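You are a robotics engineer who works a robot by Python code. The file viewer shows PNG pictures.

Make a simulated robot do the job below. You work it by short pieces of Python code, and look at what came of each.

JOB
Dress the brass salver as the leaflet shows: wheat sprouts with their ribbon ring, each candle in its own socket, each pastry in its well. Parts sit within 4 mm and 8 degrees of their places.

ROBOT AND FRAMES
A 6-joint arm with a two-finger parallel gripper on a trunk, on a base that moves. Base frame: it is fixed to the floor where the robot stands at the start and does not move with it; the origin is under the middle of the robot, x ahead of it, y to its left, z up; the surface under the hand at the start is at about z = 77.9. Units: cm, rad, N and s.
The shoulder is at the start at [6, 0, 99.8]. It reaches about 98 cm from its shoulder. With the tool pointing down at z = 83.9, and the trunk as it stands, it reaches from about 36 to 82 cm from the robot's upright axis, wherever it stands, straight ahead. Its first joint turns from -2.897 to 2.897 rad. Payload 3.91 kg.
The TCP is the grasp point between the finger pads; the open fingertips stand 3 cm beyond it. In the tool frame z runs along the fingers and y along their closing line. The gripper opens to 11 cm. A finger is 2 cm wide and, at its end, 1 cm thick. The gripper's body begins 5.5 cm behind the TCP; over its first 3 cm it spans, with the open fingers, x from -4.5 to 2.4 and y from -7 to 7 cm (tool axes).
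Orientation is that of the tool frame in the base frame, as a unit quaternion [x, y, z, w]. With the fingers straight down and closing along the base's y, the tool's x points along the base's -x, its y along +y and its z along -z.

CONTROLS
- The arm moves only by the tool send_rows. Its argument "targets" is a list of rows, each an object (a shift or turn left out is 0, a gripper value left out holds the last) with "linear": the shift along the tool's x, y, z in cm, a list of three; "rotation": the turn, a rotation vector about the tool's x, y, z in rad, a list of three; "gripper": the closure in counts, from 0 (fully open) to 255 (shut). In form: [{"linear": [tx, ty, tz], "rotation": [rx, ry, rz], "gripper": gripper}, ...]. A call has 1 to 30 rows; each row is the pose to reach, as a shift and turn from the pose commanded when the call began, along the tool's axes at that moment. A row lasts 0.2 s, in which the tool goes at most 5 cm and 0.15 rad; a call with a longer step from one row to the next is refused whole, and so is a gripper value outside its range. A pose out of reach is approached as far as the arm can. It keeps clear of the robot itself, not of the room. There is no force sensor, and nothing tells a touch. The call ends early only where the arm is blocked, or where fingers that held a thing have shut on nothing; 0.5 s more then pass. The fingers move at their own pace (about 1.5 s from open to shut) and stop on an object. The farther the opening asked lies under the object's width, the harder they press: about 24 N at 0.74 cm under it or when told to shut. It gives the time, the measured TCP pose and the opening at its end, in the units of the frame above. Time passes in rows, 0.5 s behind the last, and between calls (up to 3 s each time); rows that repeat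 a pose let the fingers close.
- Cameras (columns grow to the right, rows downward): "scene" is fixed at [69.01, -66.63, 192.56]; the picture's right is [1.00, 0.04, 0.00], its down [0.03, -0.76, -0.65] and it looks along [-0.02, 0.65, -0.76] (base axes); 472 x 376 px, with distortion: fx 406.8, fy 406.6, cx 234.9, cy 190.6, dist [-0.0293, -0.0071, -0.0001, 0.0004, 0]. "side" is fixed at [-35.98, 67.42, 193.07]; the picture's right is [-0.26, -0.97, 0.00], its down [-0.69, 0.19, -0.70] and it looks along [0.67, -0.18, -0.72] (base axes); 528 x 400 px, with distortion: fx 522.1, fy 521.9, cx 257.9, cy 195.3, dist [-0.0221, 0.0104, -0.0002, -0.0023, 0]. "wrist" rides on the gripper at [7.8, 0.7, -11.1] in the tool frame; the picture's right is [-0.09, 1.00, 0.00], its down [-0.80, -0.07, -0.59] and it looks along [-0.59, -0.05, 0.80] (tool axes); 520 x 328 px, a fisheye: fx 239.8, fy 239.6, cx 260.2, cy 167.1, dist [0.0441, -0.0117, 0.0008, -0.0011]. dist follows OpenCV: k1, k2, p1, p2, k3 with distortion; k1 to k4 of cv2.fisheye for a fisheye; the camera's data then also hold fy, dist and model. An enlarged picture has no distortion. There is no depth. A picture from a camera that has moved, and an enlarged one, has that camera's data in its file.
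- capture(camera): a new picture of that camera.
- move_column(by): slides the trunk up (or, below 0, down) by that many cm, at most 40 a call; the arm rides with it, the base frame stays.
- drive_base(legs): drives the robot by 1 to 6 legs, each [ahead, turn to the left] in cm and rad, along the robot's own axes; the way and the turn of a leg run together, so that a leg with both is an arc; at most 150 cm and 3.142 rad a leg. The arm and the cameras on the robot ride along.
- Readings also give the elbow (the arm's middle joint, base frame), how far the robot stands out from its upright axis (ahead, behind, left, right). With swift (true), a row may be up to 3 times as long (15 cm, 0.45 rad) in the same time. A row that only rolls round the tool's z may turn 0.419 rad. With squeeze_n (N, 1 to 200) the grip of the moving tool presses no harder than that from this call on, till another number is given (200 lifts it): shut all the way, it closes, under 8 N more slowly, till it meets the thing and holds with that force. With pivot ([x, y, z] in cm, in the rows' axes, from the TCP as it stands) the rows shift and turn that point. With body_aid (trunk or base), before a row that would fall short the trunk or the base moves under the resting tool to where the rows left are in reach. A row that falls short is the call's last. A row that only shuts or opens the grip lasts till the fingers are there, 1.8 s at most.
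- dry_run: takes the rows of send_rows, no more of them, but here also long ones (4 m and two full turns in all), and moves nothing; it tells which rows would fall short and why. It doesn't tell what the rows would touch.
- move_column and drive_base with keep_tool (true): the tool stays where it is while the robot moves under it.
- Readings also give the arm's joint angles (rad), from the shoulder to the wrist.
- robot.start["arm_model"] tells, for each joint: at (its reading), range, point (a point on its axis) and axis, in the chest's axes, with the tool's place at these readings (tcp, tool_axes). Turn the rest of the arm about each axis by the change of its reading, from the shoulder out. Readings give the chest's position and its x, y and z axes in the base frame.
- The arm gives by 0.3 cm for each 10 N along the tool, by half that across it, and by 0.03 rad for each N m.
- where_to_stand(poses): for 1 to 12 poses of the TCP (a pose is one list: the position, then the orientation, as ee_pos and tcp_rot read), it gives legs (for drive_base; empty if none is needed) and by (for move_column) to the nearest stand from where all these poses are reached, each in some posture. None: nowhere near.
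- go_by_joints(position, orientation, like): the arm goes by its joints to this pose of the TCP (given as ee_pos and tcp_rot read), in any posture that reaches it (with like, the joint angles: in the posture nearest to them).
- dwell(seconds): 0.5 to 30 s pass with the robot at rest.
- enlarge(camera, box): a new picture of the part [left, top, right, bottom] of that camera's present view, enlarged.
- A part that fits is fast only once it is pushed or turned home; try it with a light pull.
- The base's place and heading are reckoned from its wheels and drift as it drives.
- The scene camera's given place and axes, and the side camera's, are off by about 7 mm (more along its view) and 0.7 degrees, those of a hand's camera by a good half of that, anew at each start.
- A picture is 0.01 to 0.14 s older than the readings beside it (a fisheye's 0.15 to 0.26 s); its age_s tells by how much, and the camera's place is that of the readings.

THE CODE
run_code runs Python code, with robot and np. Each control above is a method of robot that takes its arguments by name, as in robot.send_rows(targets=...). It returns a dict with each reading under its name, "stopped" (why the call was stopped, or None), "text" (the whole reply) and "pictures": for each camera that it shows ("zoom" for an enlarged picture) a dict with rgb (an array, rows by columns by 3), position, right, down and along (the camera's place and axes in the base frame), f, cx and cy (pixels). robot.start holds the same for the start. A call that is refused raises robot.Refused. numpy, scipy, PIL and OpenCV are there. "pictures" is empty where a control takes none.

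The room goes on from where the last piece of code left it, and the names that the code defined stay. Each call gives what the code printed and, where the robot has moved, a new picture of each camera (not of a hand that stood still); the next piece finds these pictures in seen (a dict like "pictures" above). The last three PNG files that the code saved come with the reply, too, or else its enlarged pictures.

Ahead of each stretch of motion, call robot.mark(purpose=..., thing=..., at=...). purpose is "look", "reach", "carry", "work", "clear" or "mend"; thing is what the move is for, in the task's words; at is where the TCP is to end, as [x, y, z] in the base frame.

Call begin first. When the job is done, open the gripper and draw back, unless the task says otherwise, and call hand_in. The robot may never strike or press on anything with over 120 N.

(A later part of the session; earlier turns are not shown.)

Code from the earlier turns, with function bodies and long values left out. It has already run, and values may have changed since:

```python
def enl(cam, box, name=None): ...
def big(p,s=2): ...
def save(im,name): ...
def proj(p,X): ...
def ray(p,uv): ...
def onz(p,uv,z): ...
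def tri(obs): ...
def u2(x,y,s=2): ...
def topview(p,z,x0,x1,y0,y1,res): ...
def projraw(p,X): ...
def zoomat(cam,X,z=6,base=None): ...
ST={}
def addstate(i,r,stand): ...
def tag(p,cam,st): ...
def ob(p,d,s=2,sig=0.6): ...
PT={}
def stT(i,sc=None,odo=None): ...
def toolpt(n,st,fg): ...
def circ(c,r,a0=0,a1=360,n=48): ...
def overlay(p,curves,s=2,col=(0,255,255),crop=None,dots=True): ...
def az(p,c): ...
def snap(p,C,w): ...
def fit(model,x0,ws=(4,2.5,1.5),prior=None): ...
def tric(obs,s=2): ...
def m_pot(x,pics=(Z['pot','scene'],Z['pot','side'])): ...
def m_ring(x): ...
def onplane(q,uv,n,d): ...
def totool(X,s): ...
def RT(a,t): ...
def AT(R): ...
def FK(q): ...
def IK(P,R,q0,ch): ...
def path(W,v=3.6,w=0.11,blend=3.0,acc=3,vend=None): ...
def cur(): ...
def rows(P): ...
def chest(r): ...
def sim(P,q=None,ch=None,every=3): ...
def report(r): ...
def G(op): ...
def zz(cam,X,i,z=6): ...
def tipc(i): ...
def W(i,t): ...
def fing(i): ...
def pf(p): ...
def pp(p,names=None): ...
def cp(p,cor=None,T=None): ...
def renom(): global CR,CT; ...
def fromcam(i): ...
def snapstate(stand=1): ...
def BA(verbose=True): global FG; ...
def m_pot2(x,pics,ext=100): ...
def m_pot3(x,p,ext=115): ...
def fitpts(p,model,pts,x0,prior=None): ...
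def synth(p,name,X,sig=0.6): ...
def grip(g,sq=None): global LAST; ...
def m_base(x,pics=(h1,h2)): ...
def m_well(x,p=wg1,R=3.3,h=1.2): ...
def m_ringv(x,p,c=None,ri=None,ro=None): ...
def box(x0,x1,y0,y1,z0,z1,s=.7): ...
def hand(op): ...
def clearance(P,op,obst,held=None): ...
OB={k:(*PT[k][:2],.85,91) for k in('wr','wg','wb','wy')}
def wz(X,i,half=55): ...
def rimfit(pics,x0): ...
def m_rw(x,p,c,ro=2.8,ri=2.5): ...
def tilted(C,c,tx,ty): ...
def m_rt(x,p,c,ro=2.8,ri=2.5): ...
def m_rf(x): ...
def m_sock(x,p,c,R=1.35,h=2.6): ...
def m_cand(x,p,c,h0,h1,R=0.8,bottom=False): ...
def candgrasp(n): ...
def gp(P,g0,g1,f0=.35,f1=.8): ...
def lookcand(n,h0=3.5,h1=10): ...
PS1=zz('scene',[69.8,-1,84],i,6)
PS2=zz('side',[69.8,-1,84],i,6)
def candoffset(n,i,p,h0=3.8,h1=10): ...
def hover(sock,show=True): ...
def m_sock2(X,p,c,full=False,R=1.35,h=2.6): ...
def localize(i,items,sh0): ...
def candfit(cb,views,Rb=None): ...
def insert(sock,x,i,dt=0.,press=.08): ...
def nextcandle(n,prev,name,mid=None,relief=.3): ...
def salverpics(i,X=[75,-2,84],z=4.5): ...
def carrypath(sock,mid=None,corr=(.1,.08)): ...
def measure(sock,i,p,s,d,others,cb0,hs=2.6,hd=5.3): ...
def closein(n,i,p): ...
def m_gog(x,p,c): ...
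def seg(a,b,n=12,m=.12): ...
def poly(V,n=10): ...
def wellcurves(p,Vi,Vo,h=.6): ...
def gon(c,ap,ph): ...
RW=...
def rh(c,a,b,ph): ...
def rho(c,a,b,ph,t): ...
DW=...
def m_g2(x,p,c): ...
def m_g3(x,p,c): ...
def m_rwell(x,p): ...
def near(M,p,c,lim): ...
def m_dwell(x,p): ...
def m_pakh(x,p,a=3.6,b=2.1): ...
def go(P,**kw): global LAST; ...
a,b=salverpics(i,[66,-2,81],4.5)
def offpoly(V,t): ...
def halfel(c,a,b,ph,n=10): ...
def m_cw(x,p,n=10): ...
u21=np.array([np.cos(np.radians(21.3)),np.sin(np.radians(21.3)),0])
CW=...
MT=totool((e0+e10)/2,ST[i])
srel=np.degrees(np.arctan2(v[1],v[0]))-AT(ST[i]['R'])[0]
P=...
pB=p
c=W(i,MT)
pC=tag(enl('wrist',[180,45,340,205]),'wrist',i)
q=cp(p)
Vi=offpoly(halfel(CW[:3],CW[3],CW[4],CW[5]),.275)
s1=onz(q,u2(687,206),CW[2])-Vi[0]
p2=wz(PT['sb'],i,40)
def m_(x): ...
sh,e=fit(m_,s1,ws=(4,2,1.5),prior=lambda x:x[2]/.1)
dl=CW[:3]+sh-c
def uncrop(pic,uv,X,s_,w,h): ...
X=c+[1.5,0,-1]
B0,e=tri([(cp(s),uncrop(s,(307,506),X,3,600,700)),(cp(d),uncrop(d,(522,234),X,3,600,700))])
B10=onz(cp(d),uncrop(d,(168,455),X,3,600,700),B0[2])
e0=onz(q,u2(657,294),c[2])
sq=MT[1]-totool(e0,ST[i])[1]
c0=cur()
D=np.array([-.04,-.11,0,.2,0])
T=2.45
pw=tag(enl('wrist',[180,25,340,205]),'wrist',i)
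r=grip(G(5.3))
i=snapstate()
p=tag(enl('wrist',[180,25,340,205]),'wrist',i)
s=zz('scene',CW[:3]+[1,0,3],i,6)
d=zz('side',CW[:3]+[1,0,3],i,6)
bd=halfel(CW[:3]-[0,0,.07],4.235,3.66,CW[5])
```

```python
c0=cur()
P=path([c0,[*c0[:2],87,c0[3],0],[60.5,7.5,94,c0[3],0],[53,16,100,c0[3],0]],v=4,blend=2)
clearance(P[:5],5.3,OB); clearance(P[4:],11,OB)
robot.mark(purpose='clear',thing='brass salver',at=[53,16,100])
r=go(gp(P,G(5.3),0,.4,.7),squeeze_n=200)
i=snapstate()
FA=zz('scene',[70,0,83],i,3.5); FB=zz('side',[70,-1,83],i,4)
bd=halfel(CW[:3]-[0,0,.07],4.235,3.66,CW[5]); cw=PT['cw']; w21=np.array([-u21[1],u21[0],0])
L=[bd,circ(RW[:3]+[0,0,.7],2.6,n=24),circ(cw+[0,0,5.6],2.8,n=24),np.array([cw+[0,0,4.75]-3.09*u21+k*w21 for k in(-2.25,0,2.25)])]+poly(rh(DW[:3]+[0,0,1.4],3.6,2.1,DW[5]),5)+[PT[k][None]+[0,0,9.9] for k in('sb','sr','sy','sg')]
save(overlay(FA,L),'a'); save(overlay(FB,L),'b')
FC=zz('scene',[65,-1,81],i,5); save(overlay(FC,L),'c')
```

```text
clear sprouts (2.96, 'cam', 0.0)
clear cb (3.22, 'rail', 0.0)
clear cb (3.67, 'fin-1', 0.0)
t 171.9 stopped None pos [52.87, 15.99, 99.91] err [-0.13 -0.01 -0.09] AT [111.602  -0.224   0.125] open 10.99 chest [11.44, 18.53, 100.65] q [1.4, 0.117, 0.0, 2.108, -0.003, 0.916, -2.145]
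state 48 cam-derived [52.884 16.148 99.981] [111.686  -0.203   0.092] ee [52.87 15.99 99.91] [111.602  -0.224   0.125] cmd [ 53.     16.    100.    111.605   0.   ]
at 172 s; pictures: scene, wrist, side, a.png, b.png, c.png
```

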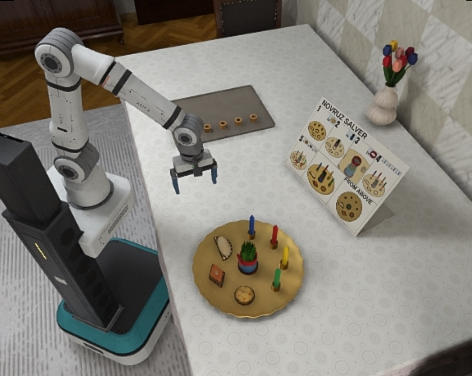

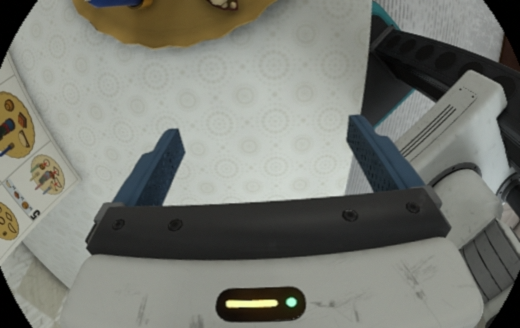

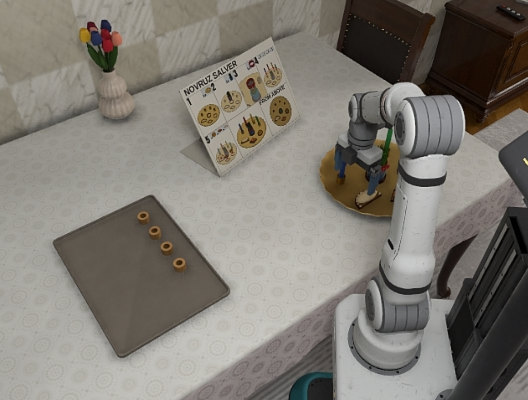

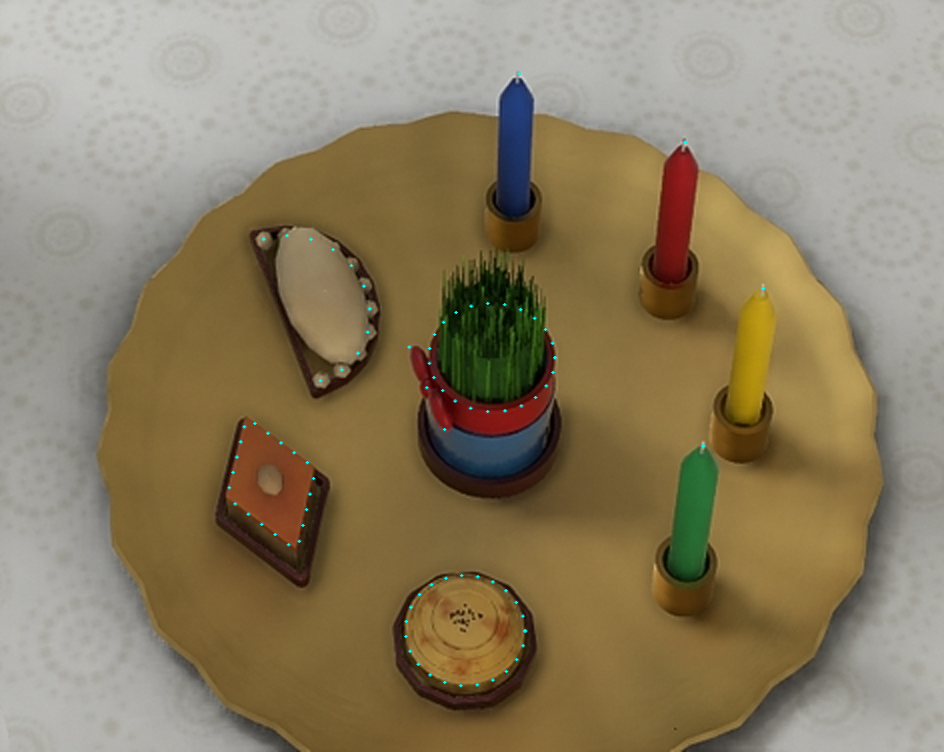

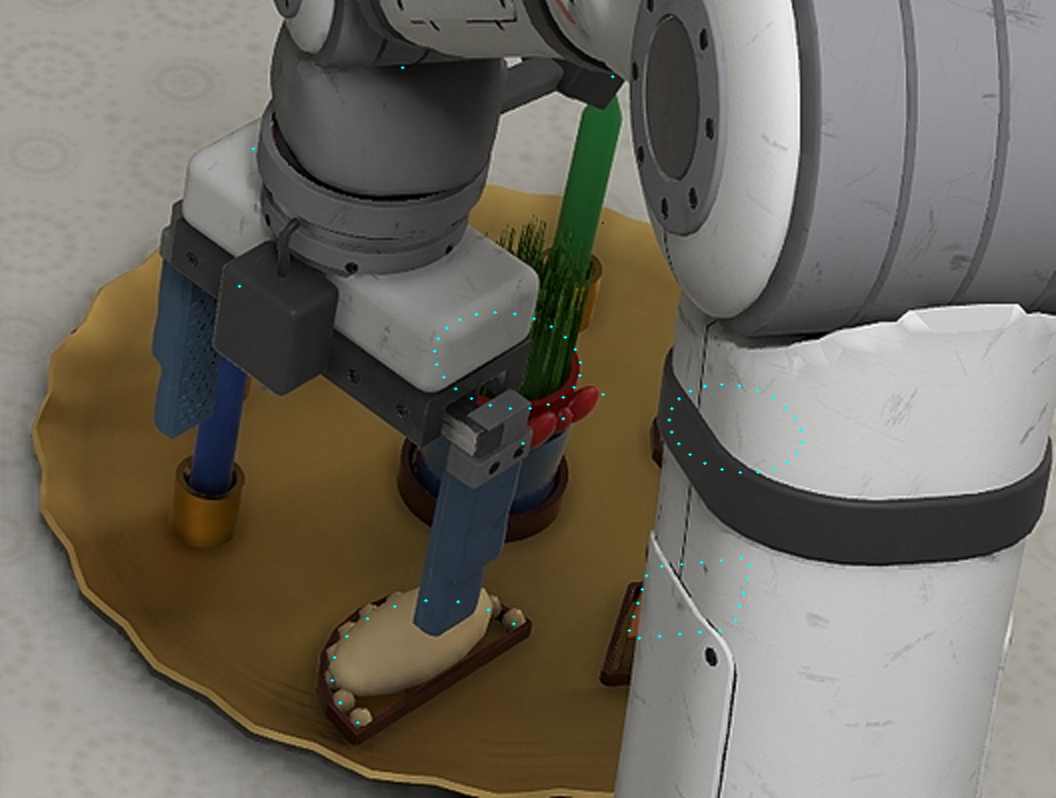

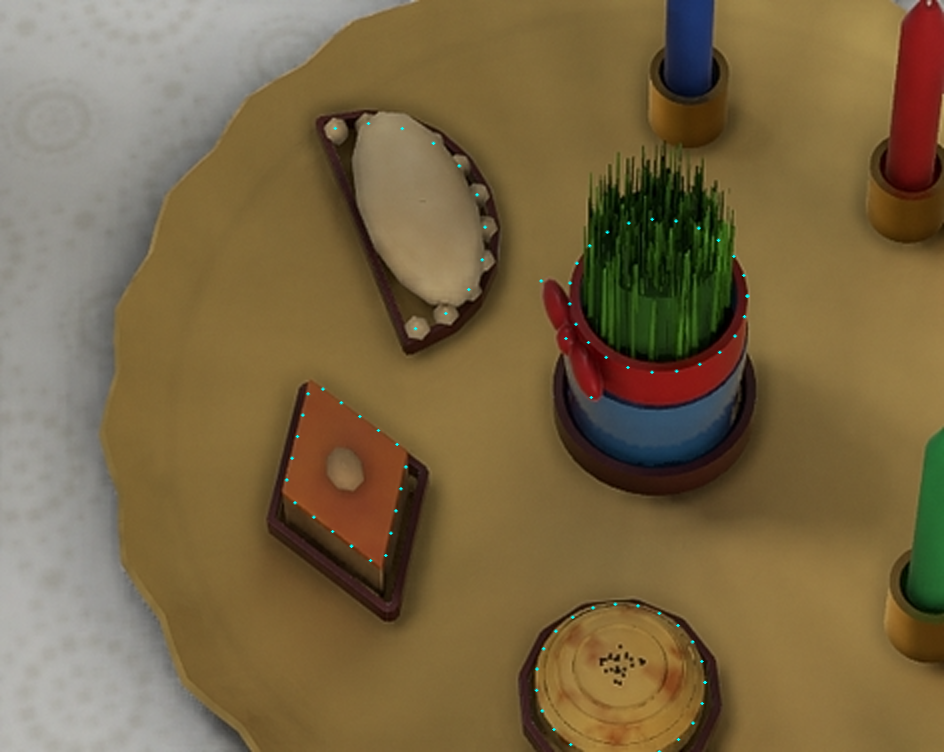

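```python
F=zz('scene',[69.7,-1,84],i,6); X=np.array([69.8,-1,84])
kn,e=tri([(cp(PS1),uncrop(PS1,(187,393),X,2,600,700)),(cp(PS2),uncrop(PS2,(402,410),X,2,600,700))])
t1,_=tri([(cp(PS1),uncrop(PS1,(175,350),X,2,600,700)),(cp(PS2),uncrop(PS2,(362,428),X,2,600,700))]); t2,_=tri([(cp(PS1),uncrop(PS1,(211,430),X,2,600,700)),(cp(PS2),uncrop(PS2,(430,388),X,2,600,700))])
rc,e2=fit(lambda x:[(p_,circ(x,2.5,az(p_,cw)-80,az(p_,cw)+80)) for p_ in(F,PS2)]+[(p_,circ(x-[0,0,2],2.8,az(p_,cw)-25,az(p_,cw)+15)) for p_ in(F,PS2)],cw+[0,0,5.62],ws=(2,1.5))
print('ring offset',rc-cw,'bow by knot',np.degrees(np.arctan2(*(kn-rc)[1::-1]))%360,'by loops',np.degrees(np.arctan2(*(t1-t2)[1::-1]))+90)
print('diamond',fit(lambda x:m_pakh(x,FC)+m_pakh(x,b),[*DW[:3]+[0,0,1.4],DW[5]],ws=(2,1.5))[0]-[*DW[:3]+[0,0,1.4],DW[5]])
print('round',fit(lambda x:m_g3(x,FA,RW[:3])+m_g3(x,b,RW[:3]),RW[:3]+[0,0,.7],ws=(1.5,1.25))[0]-RW[:3]-[0,0,.7])
T1c=tag(enl('scene',[160,65,280,150]),'scene',i); save(np.hstack([F['rgb'],T1c['rgb']]),'a')
```

```text
ring offset [0.008 0.015 5.624] bow by knot 201.8965374611974 by loops 201.79150119959112
diamond [-0.034  0.009  0.139  0.103]
round [-0.009  0.037  0.065]
at 172 s; pictures: a.png
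```

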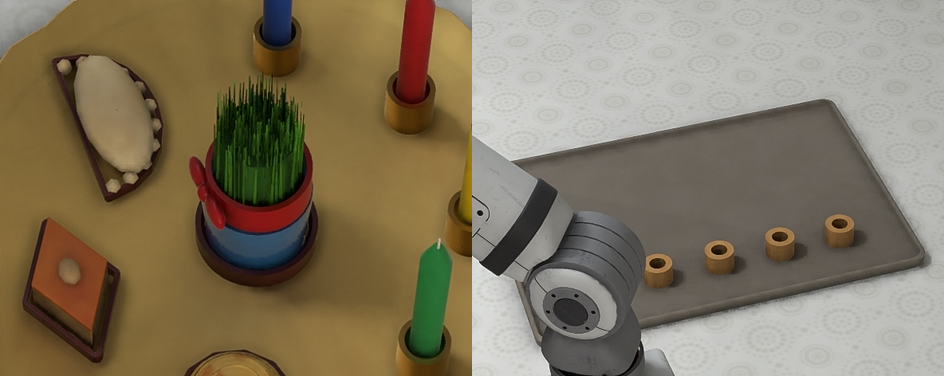

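Request:
hand_in()

```text
Handed in.
```

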